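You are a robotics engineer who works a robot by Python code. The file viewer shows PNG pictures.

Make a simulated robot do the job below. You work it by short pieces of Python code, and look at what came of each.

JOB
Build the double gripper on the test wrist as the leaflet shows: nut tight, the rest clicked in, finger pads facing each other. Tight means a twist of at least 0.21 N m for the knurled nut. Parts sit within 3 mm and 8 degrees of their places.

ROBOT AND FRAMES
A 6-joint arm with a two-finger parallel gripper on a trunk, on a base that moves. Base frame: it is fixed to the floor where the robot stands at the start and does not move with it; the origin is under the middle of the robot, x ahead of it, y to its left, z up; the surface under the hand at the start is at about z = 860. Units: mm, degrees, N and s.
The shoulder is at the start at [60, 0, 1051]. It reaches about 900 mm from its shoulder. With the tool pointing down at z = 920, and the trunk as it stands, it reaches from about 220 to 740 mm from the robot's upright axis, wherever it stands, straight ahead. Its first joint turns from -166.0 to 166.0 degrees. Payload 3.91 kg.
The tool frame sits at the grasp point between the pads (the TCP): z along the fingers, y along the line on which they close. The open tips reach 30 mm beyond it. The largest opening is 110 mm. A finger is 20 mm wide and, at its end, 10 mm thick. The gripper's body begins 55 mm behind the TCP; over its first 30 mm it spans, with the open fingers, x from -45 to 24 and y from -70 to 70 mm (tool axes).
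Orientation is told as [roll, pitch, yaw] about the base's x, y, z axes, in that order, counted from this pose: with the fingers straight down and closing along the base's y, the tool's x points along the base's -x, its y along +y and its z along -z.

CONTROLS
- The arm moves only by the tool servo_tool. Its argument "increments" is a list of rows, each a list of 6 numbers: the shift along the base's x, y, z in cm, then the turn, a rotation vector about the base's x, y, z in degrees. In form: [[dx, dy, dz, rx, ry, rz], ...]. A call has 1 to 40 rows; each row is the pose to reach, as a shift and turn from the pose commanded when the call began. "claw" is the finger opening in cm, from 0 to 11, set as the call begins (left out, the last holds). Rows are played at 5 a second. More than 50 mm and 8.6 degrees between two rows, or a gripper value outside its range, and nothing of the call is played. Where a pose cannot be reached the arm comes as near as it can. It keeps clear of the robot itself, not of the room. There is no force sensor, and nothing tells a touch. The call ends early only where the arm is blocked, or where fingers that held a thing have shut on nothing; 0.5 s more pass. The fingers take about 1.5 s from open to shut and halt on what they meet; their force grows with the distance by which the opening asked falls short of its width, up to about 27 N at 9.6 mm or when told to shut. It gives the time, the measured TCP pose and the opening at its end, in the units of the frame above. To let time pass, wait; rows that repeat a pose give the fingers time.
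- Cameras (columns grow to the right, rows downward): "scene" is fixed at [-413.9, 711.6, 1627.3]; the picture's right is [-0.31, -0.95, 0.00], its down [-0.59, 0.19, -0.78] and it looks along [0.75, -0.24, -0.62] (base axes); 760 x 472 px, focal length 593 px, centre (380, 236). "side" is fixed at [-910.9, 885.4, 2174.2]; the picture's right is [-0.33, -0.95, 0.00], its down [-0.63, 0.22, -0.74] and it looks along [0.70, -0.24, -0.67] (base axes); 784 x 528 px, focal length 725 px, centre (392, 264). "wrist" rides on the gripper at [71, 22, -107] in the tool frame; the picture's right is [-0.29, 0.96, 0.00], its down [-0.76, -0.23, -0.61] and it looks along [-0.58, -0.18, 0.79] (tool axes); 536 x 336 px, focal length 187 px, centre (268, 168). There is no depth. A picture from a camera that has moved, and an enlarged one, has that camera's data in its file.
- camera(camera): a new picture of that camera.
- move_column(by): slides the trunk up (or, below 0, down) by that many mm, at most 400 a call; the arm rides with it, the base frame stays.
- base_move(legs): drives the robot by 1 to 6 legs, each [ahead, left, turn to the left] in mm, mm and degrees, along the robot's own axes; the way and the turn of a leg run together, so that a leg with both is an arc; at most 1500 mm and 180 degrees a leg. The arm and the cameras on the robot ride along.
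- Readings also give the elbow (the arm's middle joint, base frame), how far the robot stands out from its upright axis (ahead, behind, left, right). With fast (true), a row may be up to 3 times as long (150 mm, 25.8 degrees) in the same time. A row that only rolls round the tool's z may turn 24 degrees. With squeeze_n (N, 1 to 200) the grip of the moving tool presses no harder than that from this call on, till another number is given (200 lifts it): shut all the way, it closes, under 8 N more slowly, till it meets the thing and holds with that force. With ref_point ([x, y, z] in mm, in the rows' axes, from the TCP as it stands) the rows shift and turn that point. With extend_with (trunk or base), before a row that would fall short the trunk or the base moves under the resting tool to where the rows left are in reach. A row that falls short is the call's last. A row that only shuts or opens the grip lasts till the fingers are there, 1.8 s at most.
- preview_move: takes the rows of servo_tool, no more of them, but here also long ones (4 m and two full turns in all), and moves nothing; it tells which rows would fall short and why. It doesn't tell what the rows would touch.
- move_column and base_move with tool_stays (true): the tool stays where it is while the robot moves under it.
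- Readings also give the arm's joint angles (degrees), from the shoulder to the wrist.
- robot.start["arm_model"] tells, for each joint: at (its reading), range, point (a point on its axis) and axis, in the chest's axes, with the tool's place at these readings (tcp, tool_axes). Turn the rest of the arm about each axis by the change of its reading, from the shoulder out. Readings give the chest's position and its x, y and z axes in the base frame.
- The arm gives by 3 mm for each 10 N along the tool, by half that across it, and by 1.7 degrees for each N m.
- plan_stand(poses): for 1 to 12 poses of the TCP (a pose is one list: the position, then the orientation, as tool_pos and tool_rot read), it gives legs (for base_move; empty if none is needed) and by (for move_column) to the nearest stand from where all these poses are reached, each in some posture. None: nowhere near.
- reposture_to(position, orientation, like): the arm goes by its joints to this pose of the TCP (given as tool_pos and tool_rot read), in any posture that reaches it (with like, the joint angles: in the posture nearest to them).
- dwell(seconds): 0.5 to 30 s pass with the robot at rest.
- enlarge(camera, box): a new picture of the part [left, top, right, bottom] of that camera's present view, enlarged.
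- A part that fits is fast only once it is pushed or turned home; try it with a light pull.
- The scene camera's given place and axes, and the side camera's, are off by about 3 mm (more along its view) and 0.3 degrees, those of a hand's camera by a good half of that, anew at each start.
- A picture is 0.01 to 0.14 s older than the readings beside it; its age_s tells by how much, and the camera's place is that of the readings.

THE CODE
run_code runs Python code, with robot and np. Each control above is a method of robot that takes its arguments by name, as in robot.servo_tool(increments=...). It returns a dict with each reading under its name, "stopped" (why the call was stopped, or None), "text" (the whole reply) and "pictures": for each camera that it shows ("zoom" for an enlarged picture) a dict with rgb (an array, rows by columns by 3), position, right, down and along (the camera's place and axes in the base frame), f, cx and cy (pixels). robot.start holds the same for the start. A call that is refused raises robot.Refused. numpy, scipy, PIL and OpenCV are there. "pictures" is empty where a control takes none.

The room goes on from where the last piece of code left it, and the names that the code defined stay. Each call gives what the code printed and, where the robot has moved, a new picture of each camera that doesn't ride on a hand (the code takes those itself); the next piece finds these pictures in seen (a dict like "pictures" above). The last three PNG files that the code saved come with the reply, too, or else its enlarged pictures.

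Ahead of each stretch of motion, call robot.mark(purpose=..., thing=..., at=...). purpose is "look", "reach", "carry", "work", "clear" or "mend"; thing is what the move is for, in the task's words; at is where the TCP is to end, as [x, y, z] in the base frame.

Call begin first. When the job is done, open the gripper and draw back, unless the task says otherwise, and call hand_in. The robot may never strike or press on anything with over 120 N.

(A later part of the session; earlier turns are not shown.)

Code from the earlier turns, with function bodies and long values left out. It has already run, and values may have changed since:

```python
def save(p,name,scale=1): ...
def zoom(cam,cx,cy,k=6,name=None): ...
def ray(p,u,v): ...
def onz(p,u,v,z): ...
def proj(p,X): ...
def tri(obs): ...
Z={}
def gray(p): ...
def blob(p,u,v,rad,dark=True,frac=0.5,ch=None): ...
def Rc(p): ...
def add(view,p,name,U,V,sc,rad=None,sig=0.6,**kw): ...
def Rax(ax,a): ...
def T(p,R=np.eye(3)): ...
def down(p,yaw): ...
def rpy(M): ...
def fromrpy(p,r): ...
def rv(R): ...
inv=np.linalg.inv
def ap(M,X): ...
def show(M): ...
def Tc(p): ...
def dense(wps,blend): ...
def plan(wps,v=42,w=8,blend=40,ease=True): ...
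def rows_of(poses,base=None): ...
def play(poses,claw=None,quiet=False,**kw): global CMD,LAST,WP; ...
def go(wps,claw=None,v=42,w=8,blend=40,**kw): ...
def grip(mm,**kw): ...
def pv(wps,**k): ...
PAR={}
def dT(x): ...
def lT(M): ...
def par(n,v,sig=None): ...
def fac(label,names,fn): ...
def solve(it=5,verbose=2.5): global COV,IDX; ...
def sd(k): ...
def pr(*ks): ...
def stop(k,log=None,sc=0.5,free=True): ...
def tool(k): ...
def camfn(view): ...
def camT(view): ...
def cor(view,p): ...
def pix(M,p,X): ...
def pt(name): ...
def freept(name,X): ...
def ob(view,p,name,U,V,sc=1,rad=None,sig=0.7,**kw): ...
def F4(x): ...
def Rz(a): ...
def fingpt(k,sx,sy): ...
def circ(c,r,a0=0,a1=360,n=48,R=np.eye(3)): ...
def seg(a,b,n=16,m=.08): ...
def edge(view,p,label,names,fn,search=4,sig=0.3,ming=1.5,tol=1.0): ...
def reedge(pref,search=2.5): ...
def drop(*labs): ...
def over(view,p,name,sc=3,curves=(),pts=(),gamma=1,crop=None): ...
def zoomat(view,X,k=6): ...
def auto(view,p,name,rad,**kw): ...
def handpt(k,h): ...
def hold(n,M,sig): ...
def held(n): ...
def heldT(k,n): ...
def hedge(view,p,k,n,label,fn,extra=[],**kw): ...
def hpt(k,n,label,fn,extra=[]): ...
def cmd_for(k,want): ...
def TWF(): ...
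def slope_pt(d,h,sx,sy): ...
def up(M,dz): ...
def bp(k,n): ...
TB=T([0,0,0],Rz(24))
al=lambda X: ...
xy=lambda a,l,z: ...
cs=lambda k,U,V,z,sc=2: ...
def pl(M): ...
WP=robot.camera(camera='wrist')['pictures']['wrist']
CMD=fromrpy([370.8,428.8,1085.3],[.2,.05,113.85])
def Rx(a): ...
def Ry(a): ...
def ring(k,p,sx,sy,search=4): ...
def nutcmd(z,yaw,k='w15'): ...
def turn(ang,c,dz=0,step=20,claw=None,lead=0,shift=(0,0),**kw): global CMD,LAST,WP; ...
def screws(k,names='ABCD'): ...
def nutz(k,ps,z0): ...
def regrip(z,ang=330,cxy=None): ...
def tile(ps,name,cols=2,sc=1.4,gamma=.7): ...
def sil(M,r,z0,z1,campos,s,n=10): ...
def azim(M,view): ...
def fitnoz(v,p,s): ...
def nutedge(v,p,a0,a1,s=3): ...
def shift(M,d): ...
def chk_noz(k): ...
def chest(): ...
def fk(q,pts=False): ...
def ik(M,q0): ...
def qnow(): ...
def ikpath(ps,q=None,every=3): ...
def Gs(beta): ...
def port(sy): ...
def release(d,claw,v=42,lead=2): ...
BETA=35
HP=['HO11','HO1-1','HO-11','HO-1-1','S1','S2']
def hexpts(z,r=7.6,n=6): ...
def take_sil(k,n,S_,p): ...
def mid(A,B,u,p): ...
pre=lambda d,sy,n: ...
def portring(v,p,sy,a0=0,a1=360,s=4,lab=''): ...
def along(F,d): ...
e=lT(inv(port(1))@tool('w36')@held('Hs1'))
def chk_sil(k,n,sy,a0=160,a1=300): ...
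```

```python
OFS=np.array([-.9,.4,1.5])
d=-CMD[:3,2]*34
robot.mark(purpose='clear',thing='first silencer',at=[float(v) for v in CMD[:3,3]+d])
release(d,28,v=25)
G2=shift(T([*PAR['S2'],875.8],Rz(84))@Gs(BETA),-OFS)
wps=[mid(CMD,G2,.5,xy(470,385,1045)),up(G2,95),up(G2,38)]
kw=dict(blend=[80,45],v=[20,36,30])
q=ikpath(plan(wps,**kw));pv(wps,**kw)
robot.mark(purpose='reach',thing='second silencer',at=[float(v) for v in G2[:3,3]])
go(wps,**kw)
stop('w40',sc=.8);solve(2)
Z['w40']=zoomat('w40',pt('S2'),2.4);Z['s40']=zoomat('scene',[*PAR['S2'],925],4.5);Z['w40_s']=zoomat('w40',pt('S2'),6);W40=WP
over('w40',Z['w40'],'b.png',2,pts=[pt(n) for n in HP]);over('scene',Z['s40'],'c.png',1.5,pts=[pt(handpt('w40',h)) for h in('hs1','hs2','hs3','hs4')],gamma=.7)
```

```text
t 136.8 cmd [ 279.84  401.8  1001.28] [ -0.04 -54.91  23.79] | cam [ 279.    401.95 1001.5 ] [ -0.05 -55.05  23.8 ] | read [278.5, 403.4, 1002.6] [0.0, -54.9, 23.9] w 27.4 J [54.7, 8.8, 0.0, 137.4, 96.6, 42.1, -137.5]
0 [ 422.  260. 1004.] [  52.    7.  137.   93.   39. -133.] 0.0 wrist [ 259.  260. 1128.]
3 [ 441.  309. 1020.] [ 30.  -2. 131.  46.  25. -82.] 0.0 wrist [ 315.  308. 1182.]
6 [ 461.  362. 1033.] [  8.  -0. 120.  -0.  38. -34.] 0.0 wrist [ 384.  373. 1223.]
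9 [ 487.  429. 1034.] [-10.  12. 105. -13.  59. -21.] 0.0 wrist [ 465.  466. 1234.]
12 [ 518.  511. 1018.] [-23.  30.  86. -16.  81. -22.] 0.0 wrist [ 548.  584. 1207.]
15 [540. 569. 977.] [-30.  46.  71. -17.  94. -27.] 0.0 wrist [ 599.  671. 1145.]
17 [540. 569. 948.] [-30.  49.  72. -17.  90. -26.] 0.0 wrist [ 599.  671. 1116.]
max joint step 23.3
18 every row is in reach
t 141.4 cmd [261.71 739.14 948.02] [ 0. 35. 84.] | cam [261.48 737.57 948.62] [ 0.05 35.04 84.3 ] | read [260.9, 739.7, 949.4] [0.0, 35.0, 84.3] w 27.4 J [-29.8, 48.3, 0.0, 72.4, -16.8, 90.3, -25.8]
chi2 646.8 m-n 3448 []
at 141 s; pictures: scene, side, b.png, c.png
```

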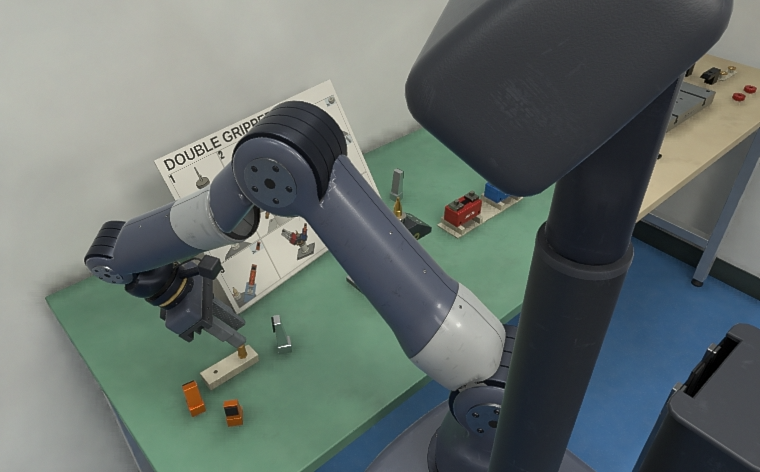

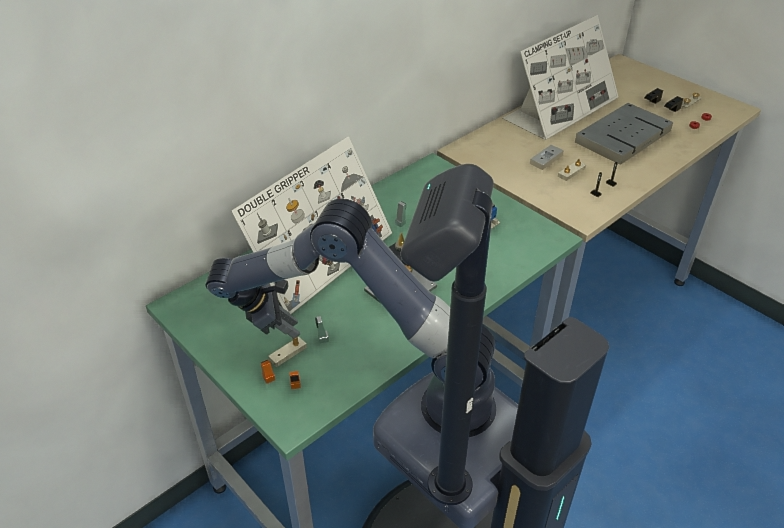

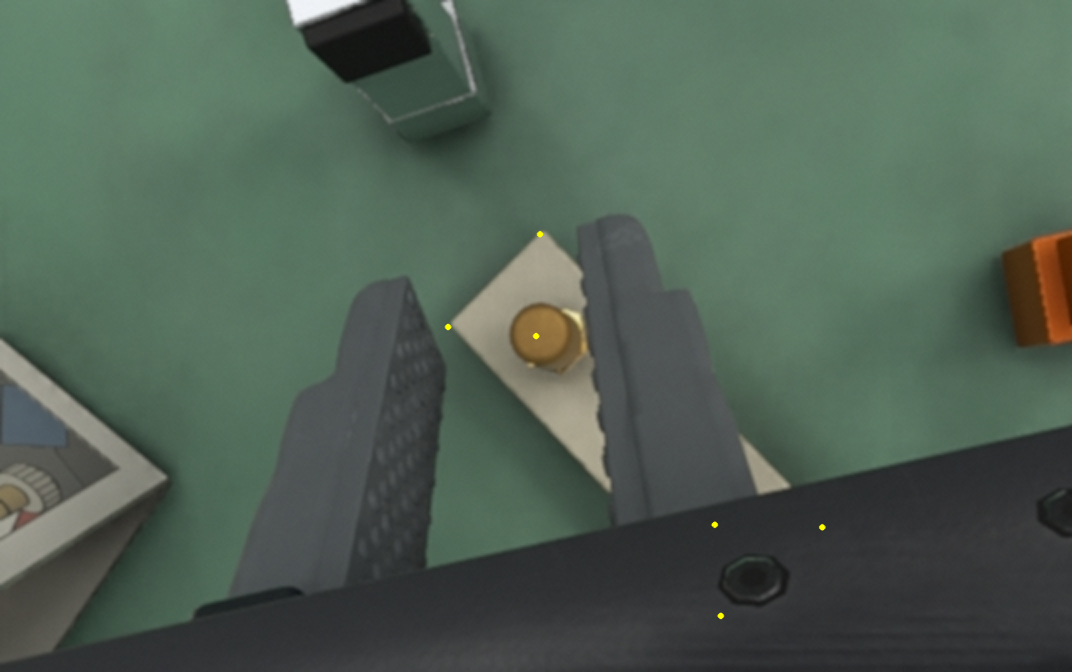

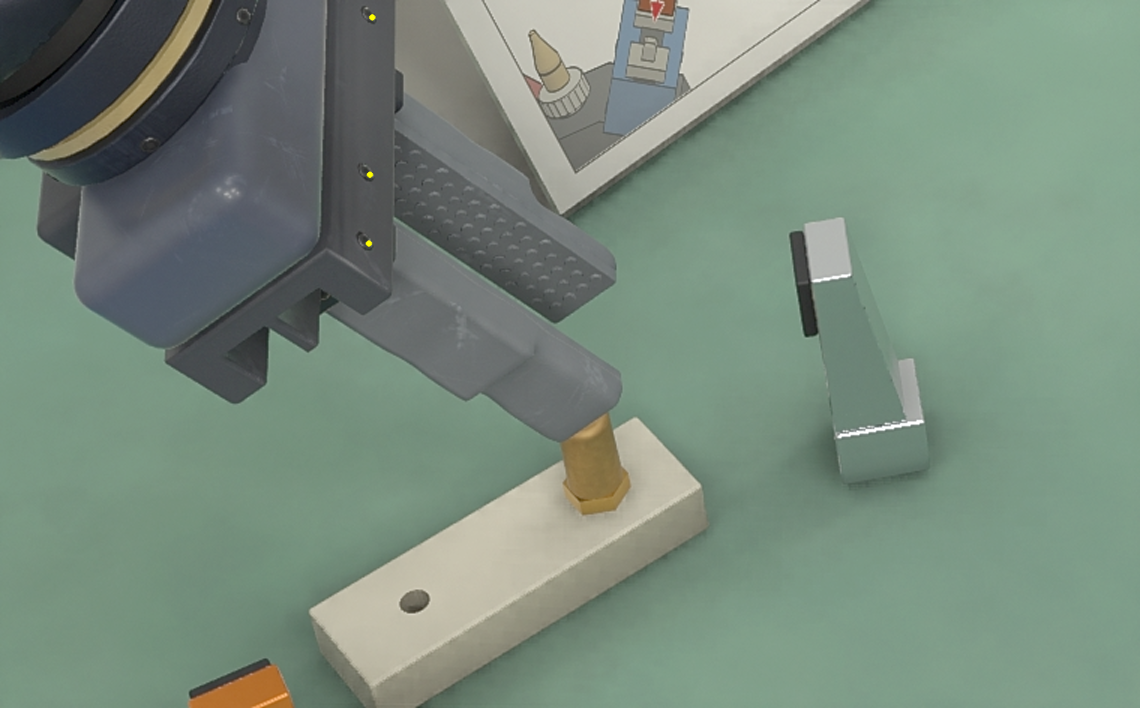

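```python
for n,U,V in[('HO-1-1',543,231),('HO1-1',451,324)]: ob('w40',Z['w40'],n,U,V,2,sig=.7)
for h,U,V in(('hs1',364,240),('hs2',365,171),('hs3',367.5,13.5)): ob('scene',Z['s40'],handpt('w40',h),U,V,1.5,sig=1)
solve(2)
for s in(4,2):
    edge('w40',Z['w40_s'],'s2end',['S2','HO','sr'],lambda x,h,r:ap(T(np.r_[x,h[2]],Rz(84)),circ([0,0,r[1]],r[0],185,350,24)),search=s);solve(2)
pr('w40','S2')
Z['w40_g']=zoomat('w40',[267.5,660,895],4.5);Z['w40_o']=zoomat('w40',[151,755,885],5)
tg=cmd_for('w40',T([*PAR['S2'],875.8],Rz(84))@Gs(BETA));tg[:3,:3]=CMD[:3,:3]
go([up(tg,25),tg],v=15,blend=8)
grip(0)
stop('w41',sc=.8);solve(2)
Z['w41']=zoomat('w41',pt('S2'),2.4);Z['w41_s']=zoomat('w41',pt('S2'),6);Z['s41']=zoomat('scene',[*PAR['S2'],925],4.5)
take_sil('w41','Hs2','S2',Z['w41_s'])
SF=tool('w41')@held('Hs2');cv=[ap(SF,hexpts(5)),ap(SF,hexpts(0))]
over('w41',Z['w41'],'a.png',2,pts=[pt(n) for n in HP]);over('w41',Z['w41_s'],'b.png',2,cv,gamma=.7);over('scene',Z['s41'],'c.png',1.5,cv,pts=[pt(handpt('w41',h)) for h in('hs1','hs2','hs3','hs4')],gamma=.7)
```

```text
chi2 656.3 m-n 3458 [('w40 cam', array([ 0.2,  2.7, -1.5, -0. ,  0.2,  0.4]))]
chi2 662.6 m-n 3480 [('w40 cam', array([ 0.2,  2.6, -1.7,  0.2,  0.2,  0.3]))]
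chi2 659.7 m-n 3481 [('w40 cam', array([ 0.2,  2.6, -1.6,  0.2,  0.2,  0.3]))]
w40 [ 0.55  0.01 -1.59  0.15  0.03 -0.2 ] +- [0.2  0.19 0.25 0.06 0.06 0.06]
S2 [259.43 727.13] +- [0.17 0.18]
t 142.7 cmd [260.72 739.22 909.91] [ 0. 35. 84.] | cam [259.64 739.24 911.02] [ 0.05 35.15 84.38] | read [259.1, 739.9, 911.8] [0.0, 35.0, 84.3] w 27.4 J [-30.0, 51.9, 0.0, 73.5, -16.7, 86.0, -24.2]
t 143.5 cmd [260.72 739.22 909.91] [ 0. 35. 84.] | cam [259.96 739.5  911.44] [-0.02 35.21 84.36] | read [259.4, 740.2, 912.2] [0.1, 35.0, 84.2] w 11.6 J [-30.1, 51.9, 0.0, 73.3, -16.8, 86.1, -24.2]
chi2 669.2 m-n 3493 [('w40 cam', array([ 0.2,  2.6, -1.6,  0.2,  0.1,  0.3]))]
chi2 672.3 m-n 3500 [('w40 cam', array([ 0.3,  2.6, -1.7,  0.2,  0.2,  0.3]))]
chi2 719.1 m-n 3523 [('w40 cam', array([ 0.3,  2.6, -1.7,  0.2,  0.2,  0.3])), ('w41:w41Hs2end2', array([ 1.8,  2.9, -2. ,  0.1,  2.3]))]
chi2 716.6 m-n 3523 [('w40 cam', array([ 0.2,  2.6, -1.7,  0.2,  0.1,  0.3])), ('w41:w41Hs2end2', array([ 1.1,  2.5, -0.9,  1.8]))]
[-0.34 -0.11 -0.   -0.11 -0.13 -0.36] [-0.36 -0.03  0.22 -0.3   0.13 -0.23]
at 144 s; pictures: scene, side, a.png, b.png, c.png
```

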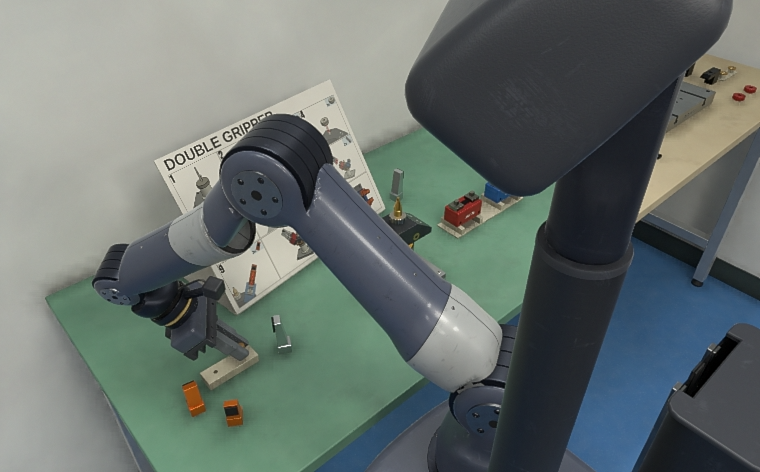

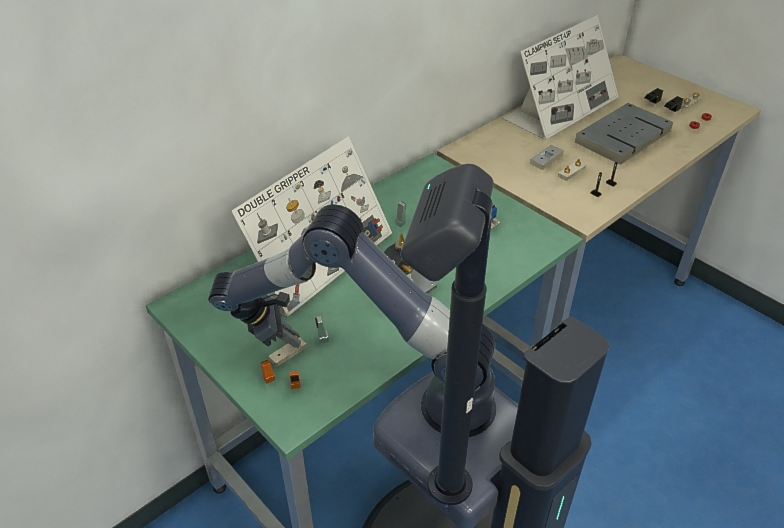

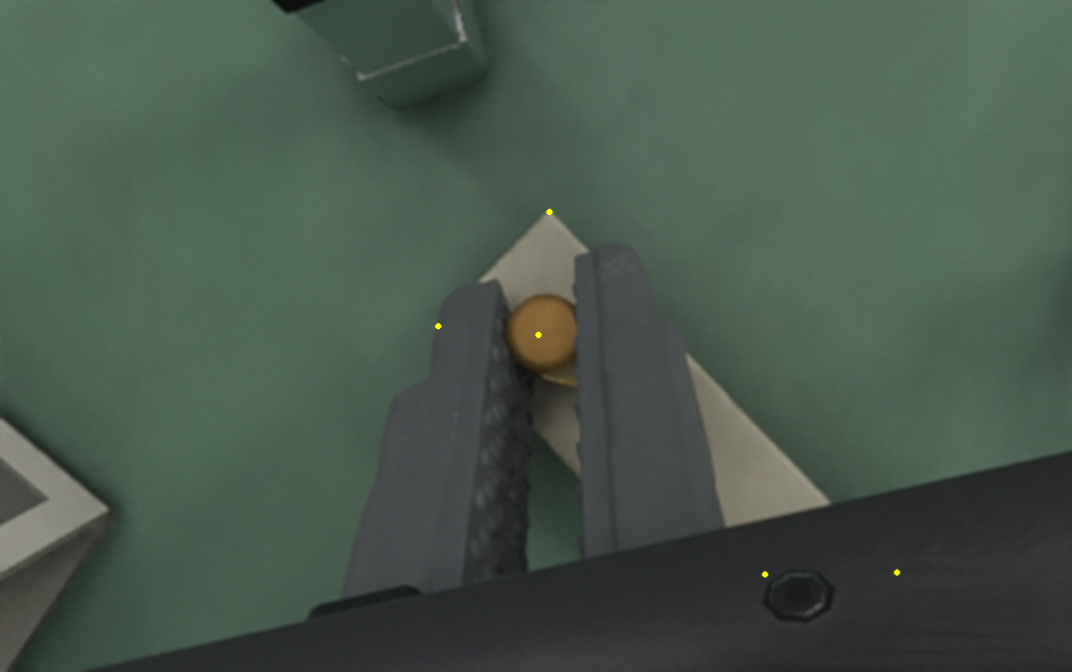

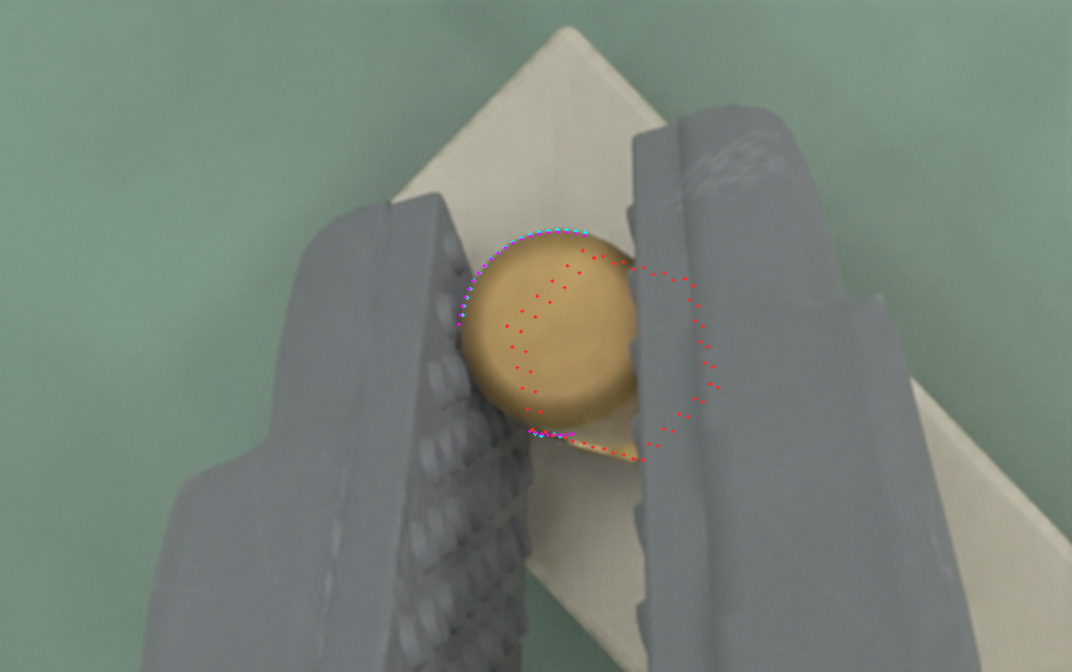

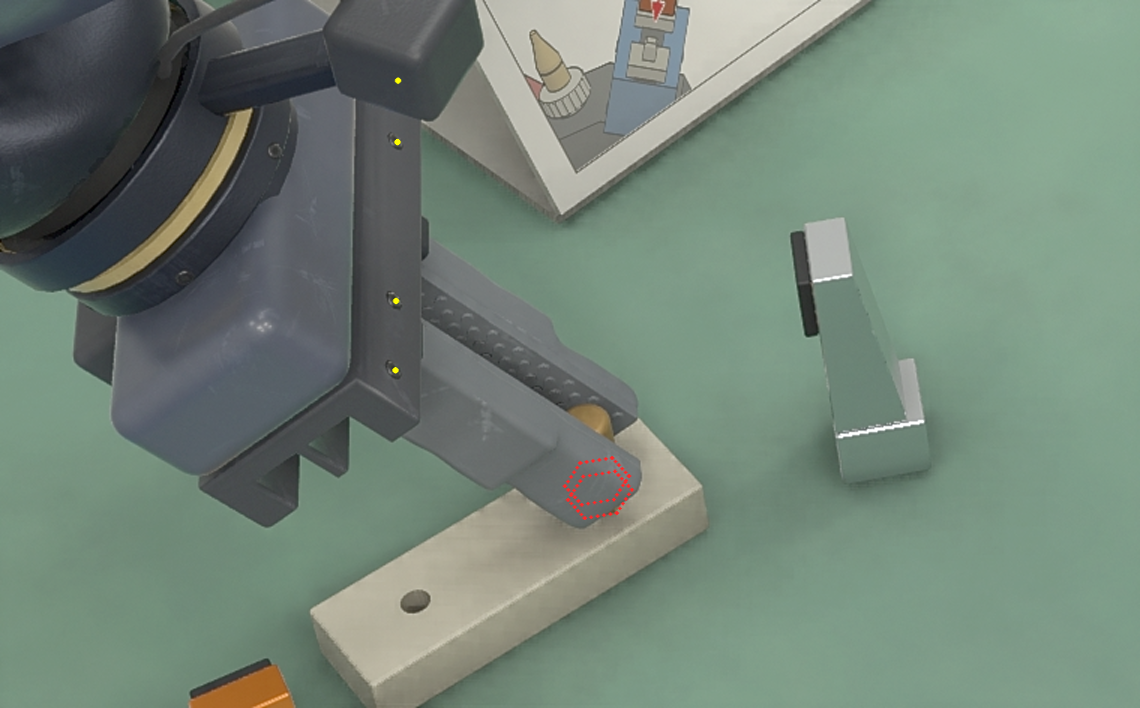

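```python
drop('w41:w41Hs2end2','w35:w35Hs1end2','w40 cam')
for h,U,V in(('hs1',392.5,368),('hs2',393.5,299),('hs3',395,140.5)): ob('scene',Z['s41'],handpt('w41',h),U,V,1.5,sig=1)
solve(2);print(lT(Gs(BETA)@held('Hs2')))
def boxpts(lo,hi,st=6):
    g=np.meshgrid(*[np.linspace(a,b,max(int((b-a)/st)+2,2)) for a,b in zip(lo,hi)],indexing='ij');P=np.stack(g,-1).reshape(-1,3)
    return P[np.any(np.isclose(P,lo)|np.isclose(P,hi),1)]
def handpts(w):
    L=[boxpts([-24,-56,-115],[24,56,-55],10),boxpts([-46,-18,-110],[-24,18,-62],10),boxpts([50,0,-135],[100,48,-92],10),boxpts([-45,-45,-240],[45,45,-115],15)]
    for s in(1,-1):
        for lo,hi in(([-10,w/2,0],[10,w/2+10.5,30]),([-10,w/2,-55],[10,w/2+14.5,4])): L.append(boxpts(lo,hi,5)*[1,s,1])
    return np.vstack(L)
BKF=F4(PAR['BK'])
def leafF():
    a=PAR['LF1'];b=np.array([592.2,372.7,865]);c_=np.array([500,805,1125]);y=(a-b)/np.linalg.norm(a-b);z=c_-a;z-=y*(y@z);L=np.linalg.norm(z);z/=L
    return T(b,np.stack([np.cross(y,z),y,z],1)),[0,0,0],[6,np.linalg.norm(a-b),L]
OB={'table':(np.eye(4)@TB,[312,-280,820],[900,760,860]),'leaflet':leafF(),'post':(BKF,[-32,-32,-100],[32,32,0]),'blockc':(BKF,[-28,-22,0],[28,22,38.3]),
 'blockL':(BKF@T([0,41,25.1],Rx(-35)),[-28,-23,-12],[28,23,0]),'blockR':(BKF@T([0,-41,25.1],Rx(35)),[-28,-23,-12],[28,23,0]),'blockb':(BKF,[-28,-60,0],[28,60,12]),
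 'nut':(BKF,[-15,-15,38],[15,15,53.3]),'nozzle':(BKF,[-7.5,-7.5,53],[7.5,7.5,89.5]),'sil1':(port(1),[-7.6,-7,0],[7.6,7,27]),
 'g1':(T([267.5,658.3,860]),[-13,-13,0],[13,13,66]),'g2':(T([629,333,860]),[-13,-13,0],[13,13,66]),'o1':(T([189.5,808,860]),[-14,-14,0],[14,14,52]),'o2':(T([151.4,754.6,860]),[-14,-14,0],[14,14,52]),
 'red':(F4(PAR['RED']),[-21,-38,-29],[21,38,44]),'blue':(F4(PAR['BLUE']),[-21,-38,-29],[21,38,44])}
def clear(ps,w,extra=None,lim=25,skip=()):
    P=handpts(w) if extra is None else np.vstack([handpts(w),extra]);res={}
    seq=[CMD]+list(ps);fine=[mid(a,b,u,a[:3,3]*(1-u)+b[:3,3]*u+OFS) for a,b in zip(seq[:-1],seq[1:]) for u in(.33,.67,1)]
    for i,m in enumerate(fine):
        Wp=ap(m,P)
        for n,(F,lo,hi) in OB.items():
            if n in skip:continue
            Q=ap(inv(F),Wp);d=np.linalg.norm(np.maximum(np.maximum(np.array(lo)-Q,Q-np.array(hi)),0),axis=1).min()
            if d<res.get(n,(1e9,))[0]:res[n]=(round(float(d),1),i//3)
    print('clearance',{n:v for n,v in res.items() if v[0]<lim},'rows',len(ps));return min(v[0] for v in res.values())
OFS=port(1)[:3,:3]@np.array([1.5,1.1,.8])
a_=pre(44,-1,'Hs2')
wps=[up(CMD,75),mid(CMD,a_,.5,xy(480,390,1055)),mid(CMD,a_,.93,a_[:3,3]+xy(0,25,28)),a_,pre(17,-1,'Hs2')]
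kw=dict(blend=[35,80,25,16],v=[24,42,22,18,12]);ps=plan(wps,**kw)
cl=clear(ps,12,ap(held('Hs2'),boxpts([-7,-7,-10],[7,7,27],4)));q=ikpath(ps,every=4);pv(wps,**kw)
if cl>4:
    robot.mark(purpose='carry',thing='second silencer',at=[float(v) for v in pre(0,-1,'Hs2')[:3,3]])
    go(wps,**kw)
    chk_sil('w42','Hs2',-1,None)
```

```text
chi2 659.1 m-n 3511 []
[-0.58 -0.05 -0.78 -0.28 -0.1  -0.23]
clearance {'table': (7.9, 0), 'post': (4.8, 23), 'blockc': (7.1, 23), 'blockL': (20.7, 16), 'blockR': (7.5, 23), 'blockb': (7.1, 23), 'sil1': (9.2, 18)} rows 24
0 [539. 569. 919.] [-30.  51.  73. -17.  87. -24.] 0.0 wrist [ 598.  671. 1087.]
4 [529. 540. 996.] [-26.  38.  80. -16.  87. -24.] 0.0 wrist [ 574.  627. 1176.]
8 [ 494.  435. 1036.] [-10.  13. 104. -13.  60. -21.] 0.0 wrist [ 474.  472. 1236.]
12 [ 458.  346. 1041.] [ 14.  -2. 121.   5.  37. -41.] 0.0 wrist [ 373.  354. 1227.]
16 [ 422.  273. 1021.] [  44.   -1.  131.   59.   33. -102.] 0.0 wrist [ 287.  270. 1175.]
20 [409. 215. 984.] [  63.   17.  133.   93.   47. -143.] 0.0 wrist [ 242.  214. 1102.]
23 [432. 213. 982.] [  59.   19.  131.   97.   45. -143.] 0.0 wrist [ 264.  212. 1100.]
max joint step 17.5
24 every row is in reach
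t 149.4 cmd [307.83 370.02 982.34] [ -0.39 -54.9   24.59] | cam [306.62 371.25 981.78] [ -0.29 -54.61  24.46] | read [306.2, 372.1, 983.8] [-0.4, -54.7, 24.5] w 11.6 J [57.7, 18.0, 0.0, 131.5, 96.8, 43.9, -142.1]
A [-9.6  6.8]; C [-11.1   7.6]; chi2 667.6 m-n 3527 []
in port [-1.5   1.19 16.44 -0.09  0.26  0.02] off [0.19 2.34 0.2 ]
at 149 s; pictures: scene, side, a.png, b.png
```

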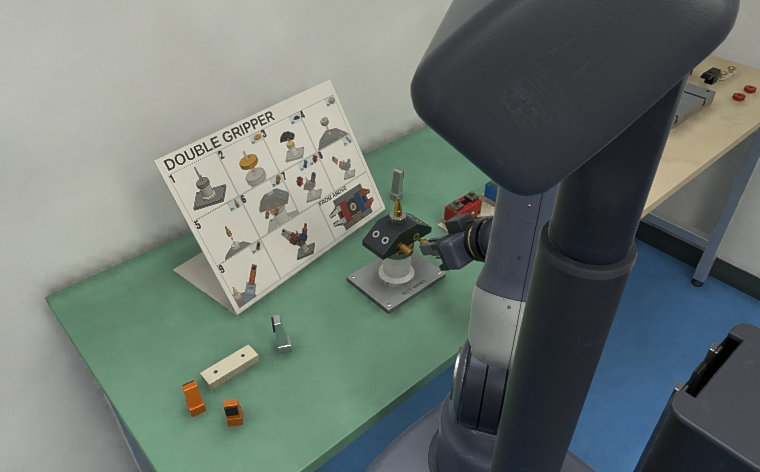

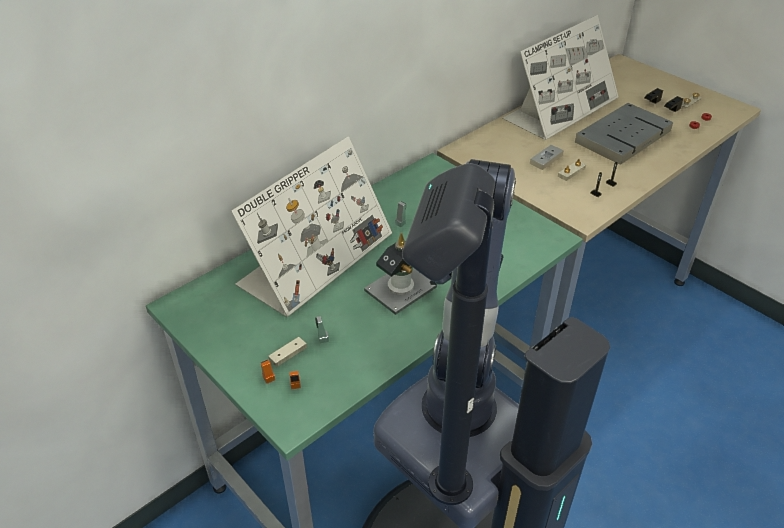

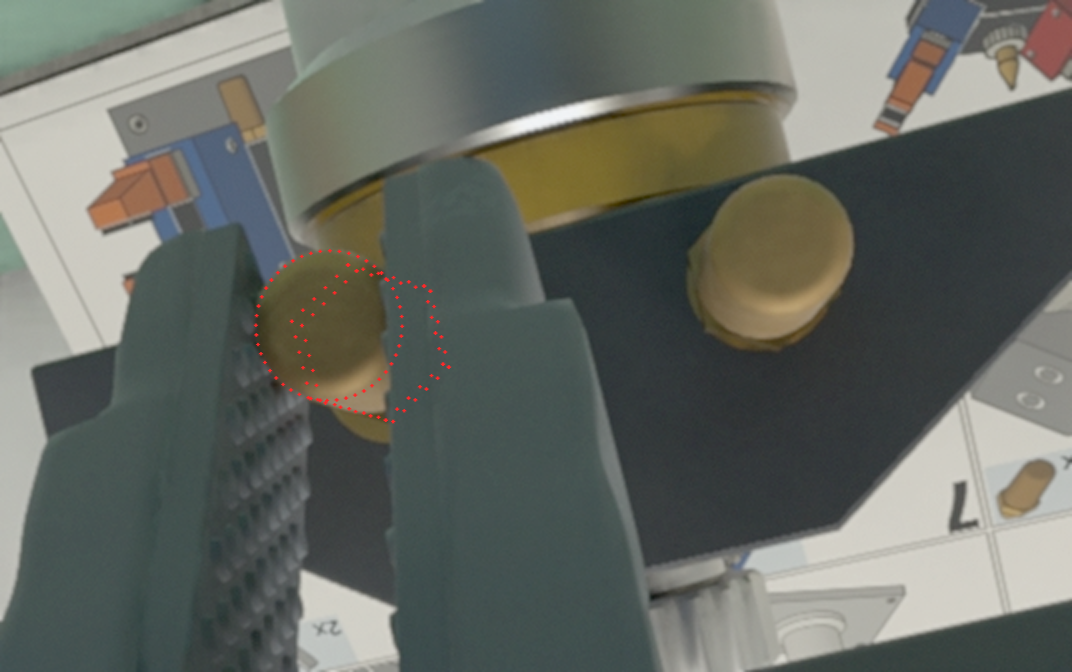

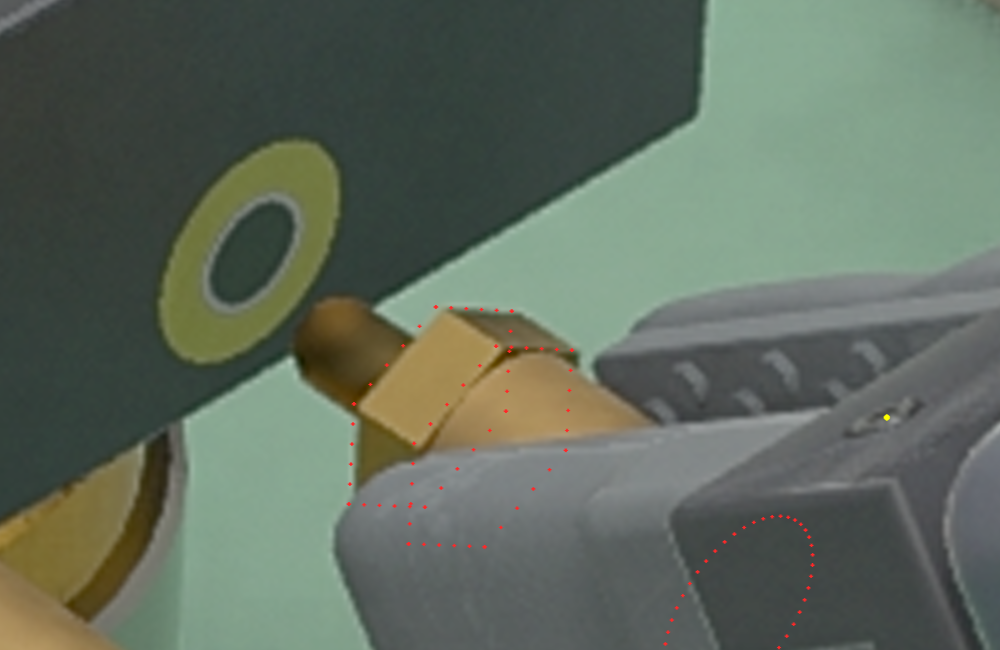

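```python
def sil1mark(k):
    for s in(4,2):
        edge(k,Z[k+'p'],'sil1',['BK','bw','bh','sr'],lambda x,w,h,r:ap(F4(x)@T([-w[0],h[2],h[3]],Ry(-90)),circ([0,0,r[1]-.35],r[0],70,230,24)),search=s);solve(2)
    e=lT(inv(port(-1))@tool(k)@held('Hs2'));print('in port',e,'off',port(-1)[:3,:3].T@(tool(k)[:3,3]-CMD[:3,3]));return e
e=sil1mark('w42')
Z['w42_m']=zoomat('w42',[520,175,890],3);Z['w42_r']=zoomat('w42',[496,231,875],6)
go([along(port(-1),[-e[0],-e[1],-2.5]),along(port(-1),[-e[0],-e[1],-e[2]+10.5])],v=3,blend=1)
chk_sil('w43','Hs2',-1,None);e=sil1mark('w43')
if np.hypot(e[0],e[1])<.8:
    go([along(port(-1),[-e[0],-e[1],-1]),along(port(-1),[-e[0],-e[1],-e[2]+4.5])],v=3,blend=.5)
    chk_sil('w44','Hs2',-1,None);e=sil1mark('w44')
save(Z['w42_r'],'c.png',2)
```

```text
chi2 670.2 m-n 3551 []
chi2 670.1 m-n 3551 []
in port [-1.38  1.2  16.4  -0.11  0.32  0.  ] off [0.29 2.35 0.21]
t 150.5 cmd [313.71 371.32 983.72] [ -0.39 -54.9   24.59] | cam [313.22 372.52 984.08] [ -0.37 -54.56  24.51] | read [312.3, 372.2, 984.5] [-0.4, -54.7, 24.5] w 11.6 J [56.8, 17.9, 0.0, 130.5, 96.5, 43.3, -140.6]
A [-5.6 -0.1]; C [-4.7 -2. ]; chi2 673.8 m-n 3567 []
in port [ 1.06 -1.21 10.7  -0.11  0.27  0.03] off [1.3  1.15 0.43]
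chi2 677.8 m-n 3588 []
chi2 677.8 m-n 3588 []
in port [ 1.18 -1.26 10.63 -0.13  0.33 -0.01] off [1.42 1.1  0.4 ]
at 151 s; pictures: scene, side, a.png, b.png, c.png
```

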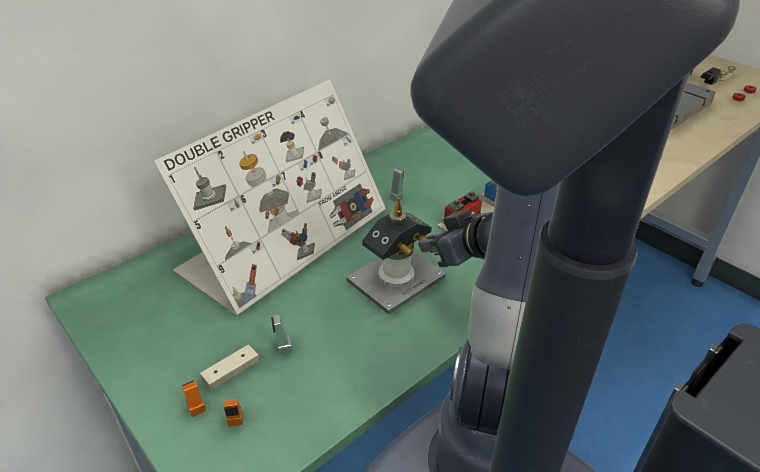

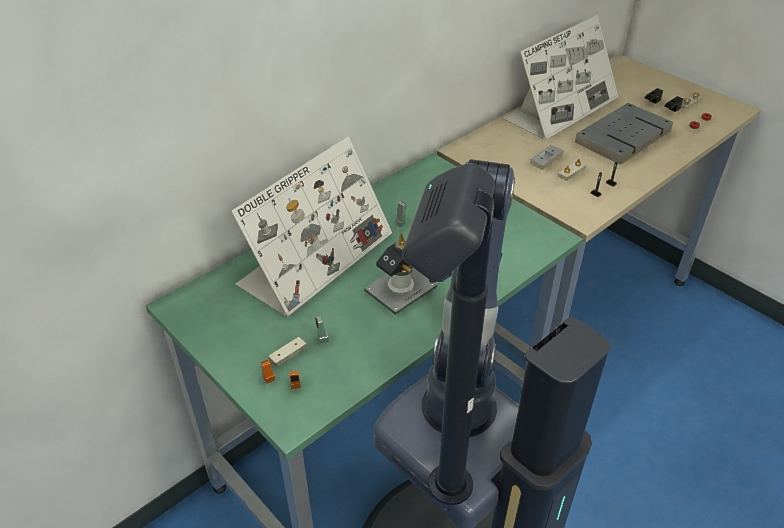

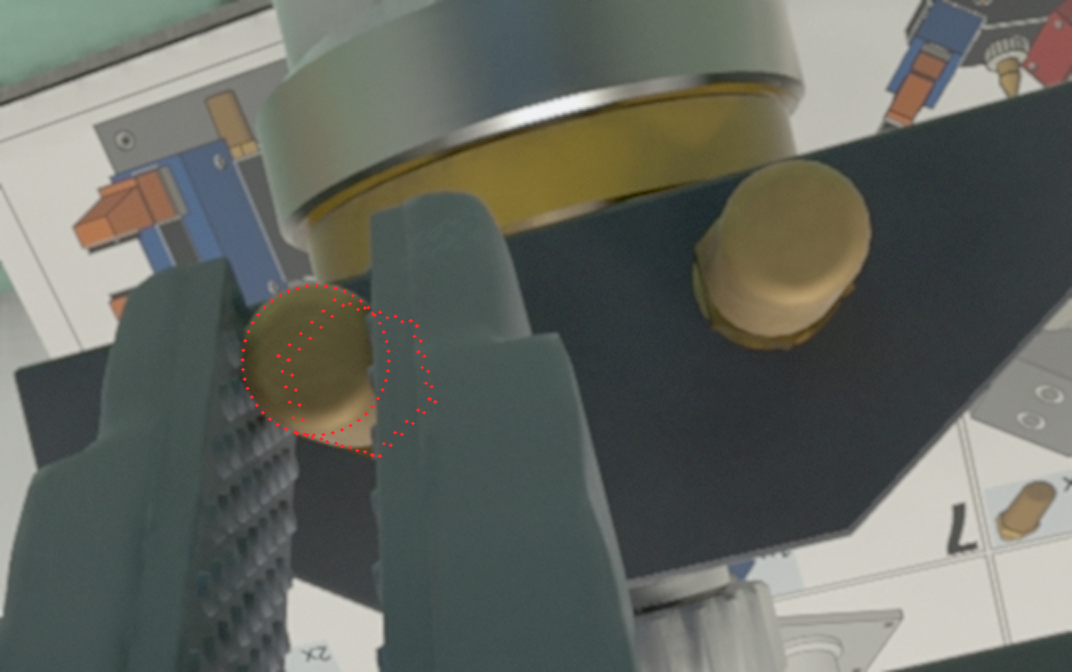

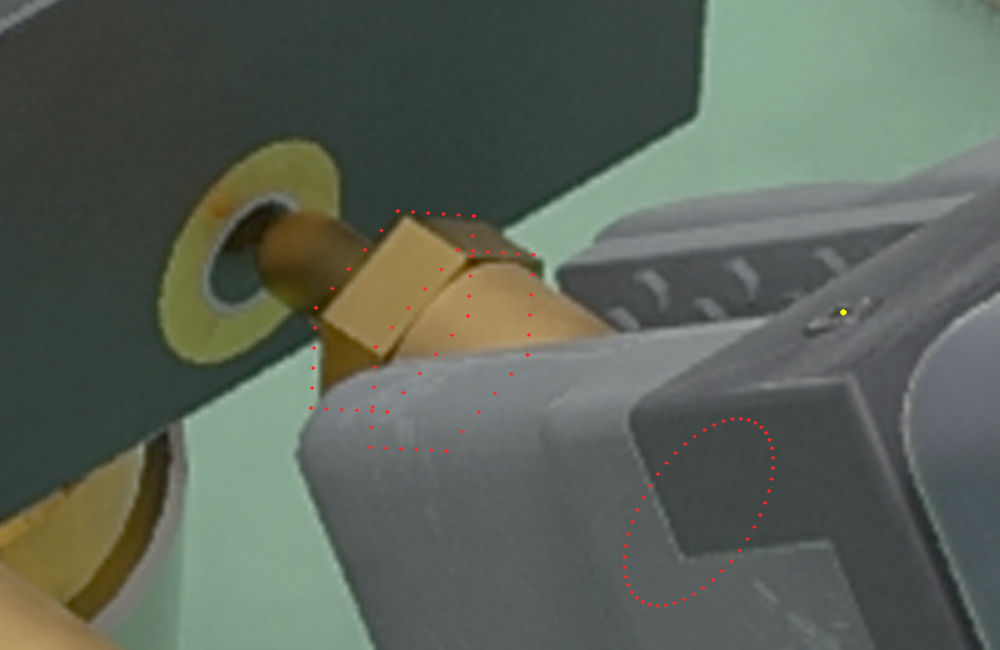

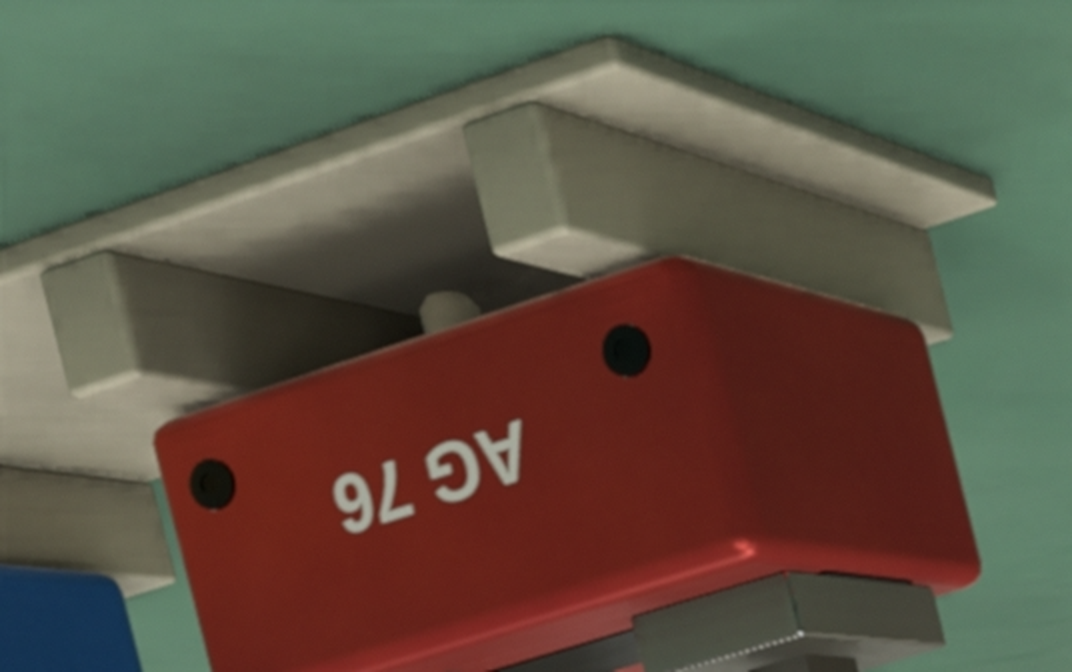

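```python
go([along(port(-1),[-.9*e[0],-.9*e[1],-.8]),along(port(-1),[-.9*e[0],-.9*e[1],-e[2]+4.5])],v=2.5,blend=.5)
chk_sil('w44','Hs2',-1,None);e=sil1mark('w44')
```

```text
t 151.7 cmd [318.85 374.85 982.66] [ -0.39 -54.9   24.59] | cam [317.75 374.97 982.86] [ -0.56 -54.71  24.64] | read [317.1, 376.0, 983.4] [-0.5, -54.7, 24.5] w 11.6 J [55.6, 18.5, 0.0, 130.3, 98.1, 42.7, -141.4]
A [-7.2  3.9]; C [-1.7  5.3]; chi2 682.4 m-n 3604 []
in port [-0.34  0.19  5.52 -0.13  0.21  0.05] off [0.89 1.42 1.42]
chi2 684.6 m-n 3624 []
chi2 684.7 m-n 3626 []
in port [-0.21  0.21  5.54 -0.16  0.26  0.04] off [1.02 1.45 1.45]
at 152 s; pictures: scene, side, a.png, b.png
```

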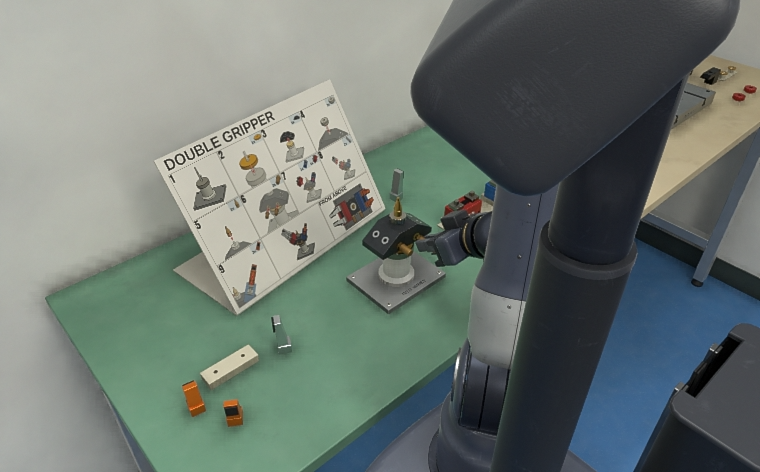

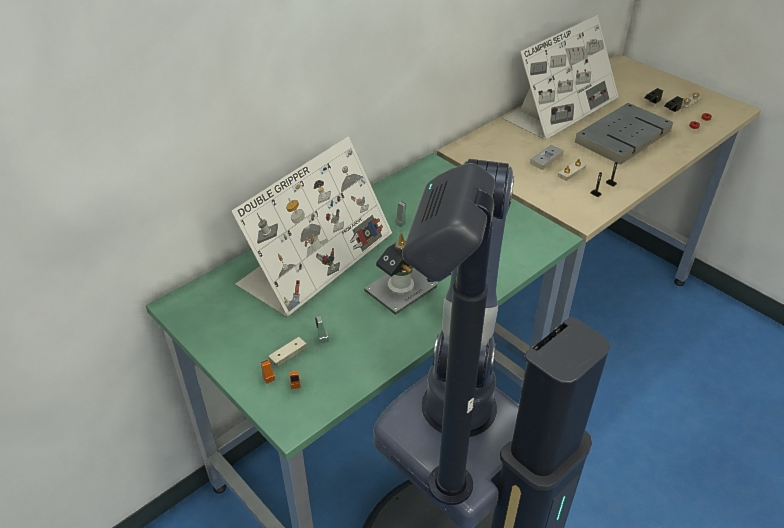

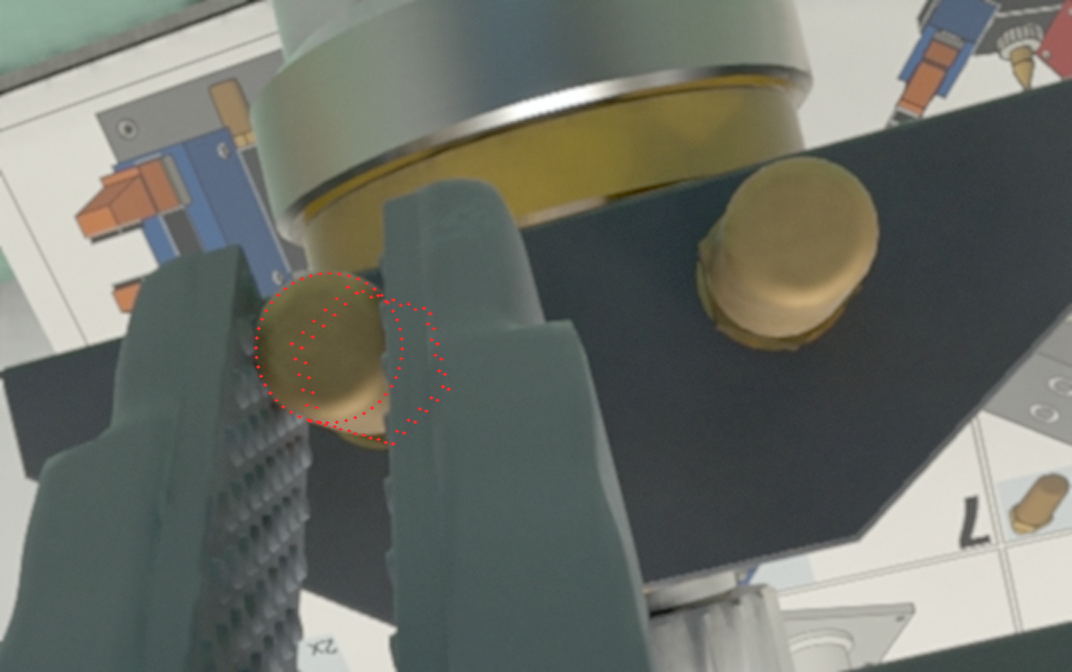

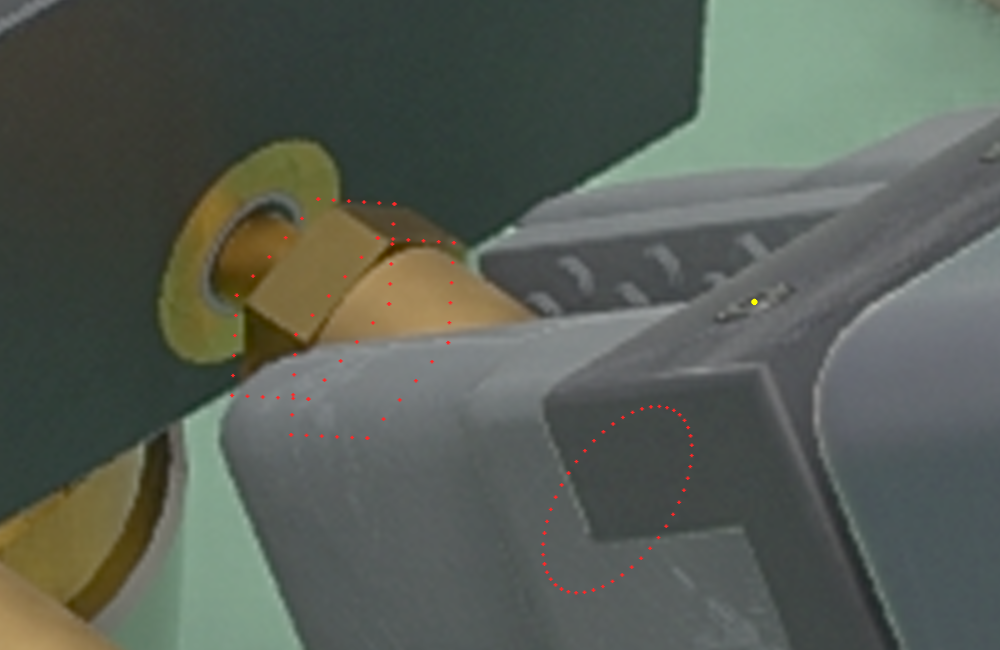

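```python
robot.mark(purpose='work',thing='second silencer',at=[float(v) for v in pre(0,-1,'Hs2')[:3,3]])
go([along(port(-1),[.1,-.1,-5.6]),along(port(-1),[.1-1.25,-.1,-5.6-4.7])],v=3,blend=0)
chk_sil('w45','Hs2',-1,None);e=sil1mark('w45')
o=port(-1)[:3,:3].T@(tool('w45')[:3,3]-CMD[:3,3])
if e[2]<.3:
    go([along(port(-1),o-[.7,o[1],-1.4])],v=4)
    chk_sil('w46','Hs2',-1,None);e=sil1mark('w46')
```

```text
t 153.0 cmd [328.3  378.95 981.51] [ -0.39 -54.9   24.59] | cam [322.62 377.65 982.9 ] [ -0.28 -54.62  24.45] | read [322.8, 378.0, 984.5] [-0.4, -54.6, 24.4] w 11.6 J [54.2, 19.0, 0.0, 129.5, 98.9, 41.9, -140.8]
A [-12.7   9.1]; C [16.3 16.1]; chi2 692.9 m-n 3642 []
in port [ 0.02 -0.01 -0.54 -0.15  0.31 -0.02] off [2.45 1.32 5.65]
chi2 693.0 m-n 3663 []
chi2 691.2 m-n 3663 []
in port [ 0.01 -0.03 -0.56 -0.15  0.31 -0.02] off [2.43 1.29 5.63]
t 153.9 cmd [321.88 376.09 983.24] [ -0.39 -54.9   24.59] | cam [322.6  377.58 983.02] [ -0.25 -54.55  24.44] | read [322.8, 378.0, 984.5] [-0.3, -54.5, 24.3] w 11.6 J [54.6, 18.7, 0.0, 129.6, 98.4, 42.1, -140.6]
A [-5.4 -0.7]; C [-12.6  -3.5]; chi2 694.5 m-n 3679 []
in port [ 0.02  0.01 -0.46 -0.15  0.4  -0.05] off [ 0.78  1.32 -1.33]
chi2 697.6 m-n 3699 []
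chi2 697.5 m-n 3700 []
in port [ 0.03 -0.04 -0.52 -0.15  0.43 -0.07] off [ 0.8   1.26 -1.38]
at 154 s; pictures: scene, side, a.png, b.png
```

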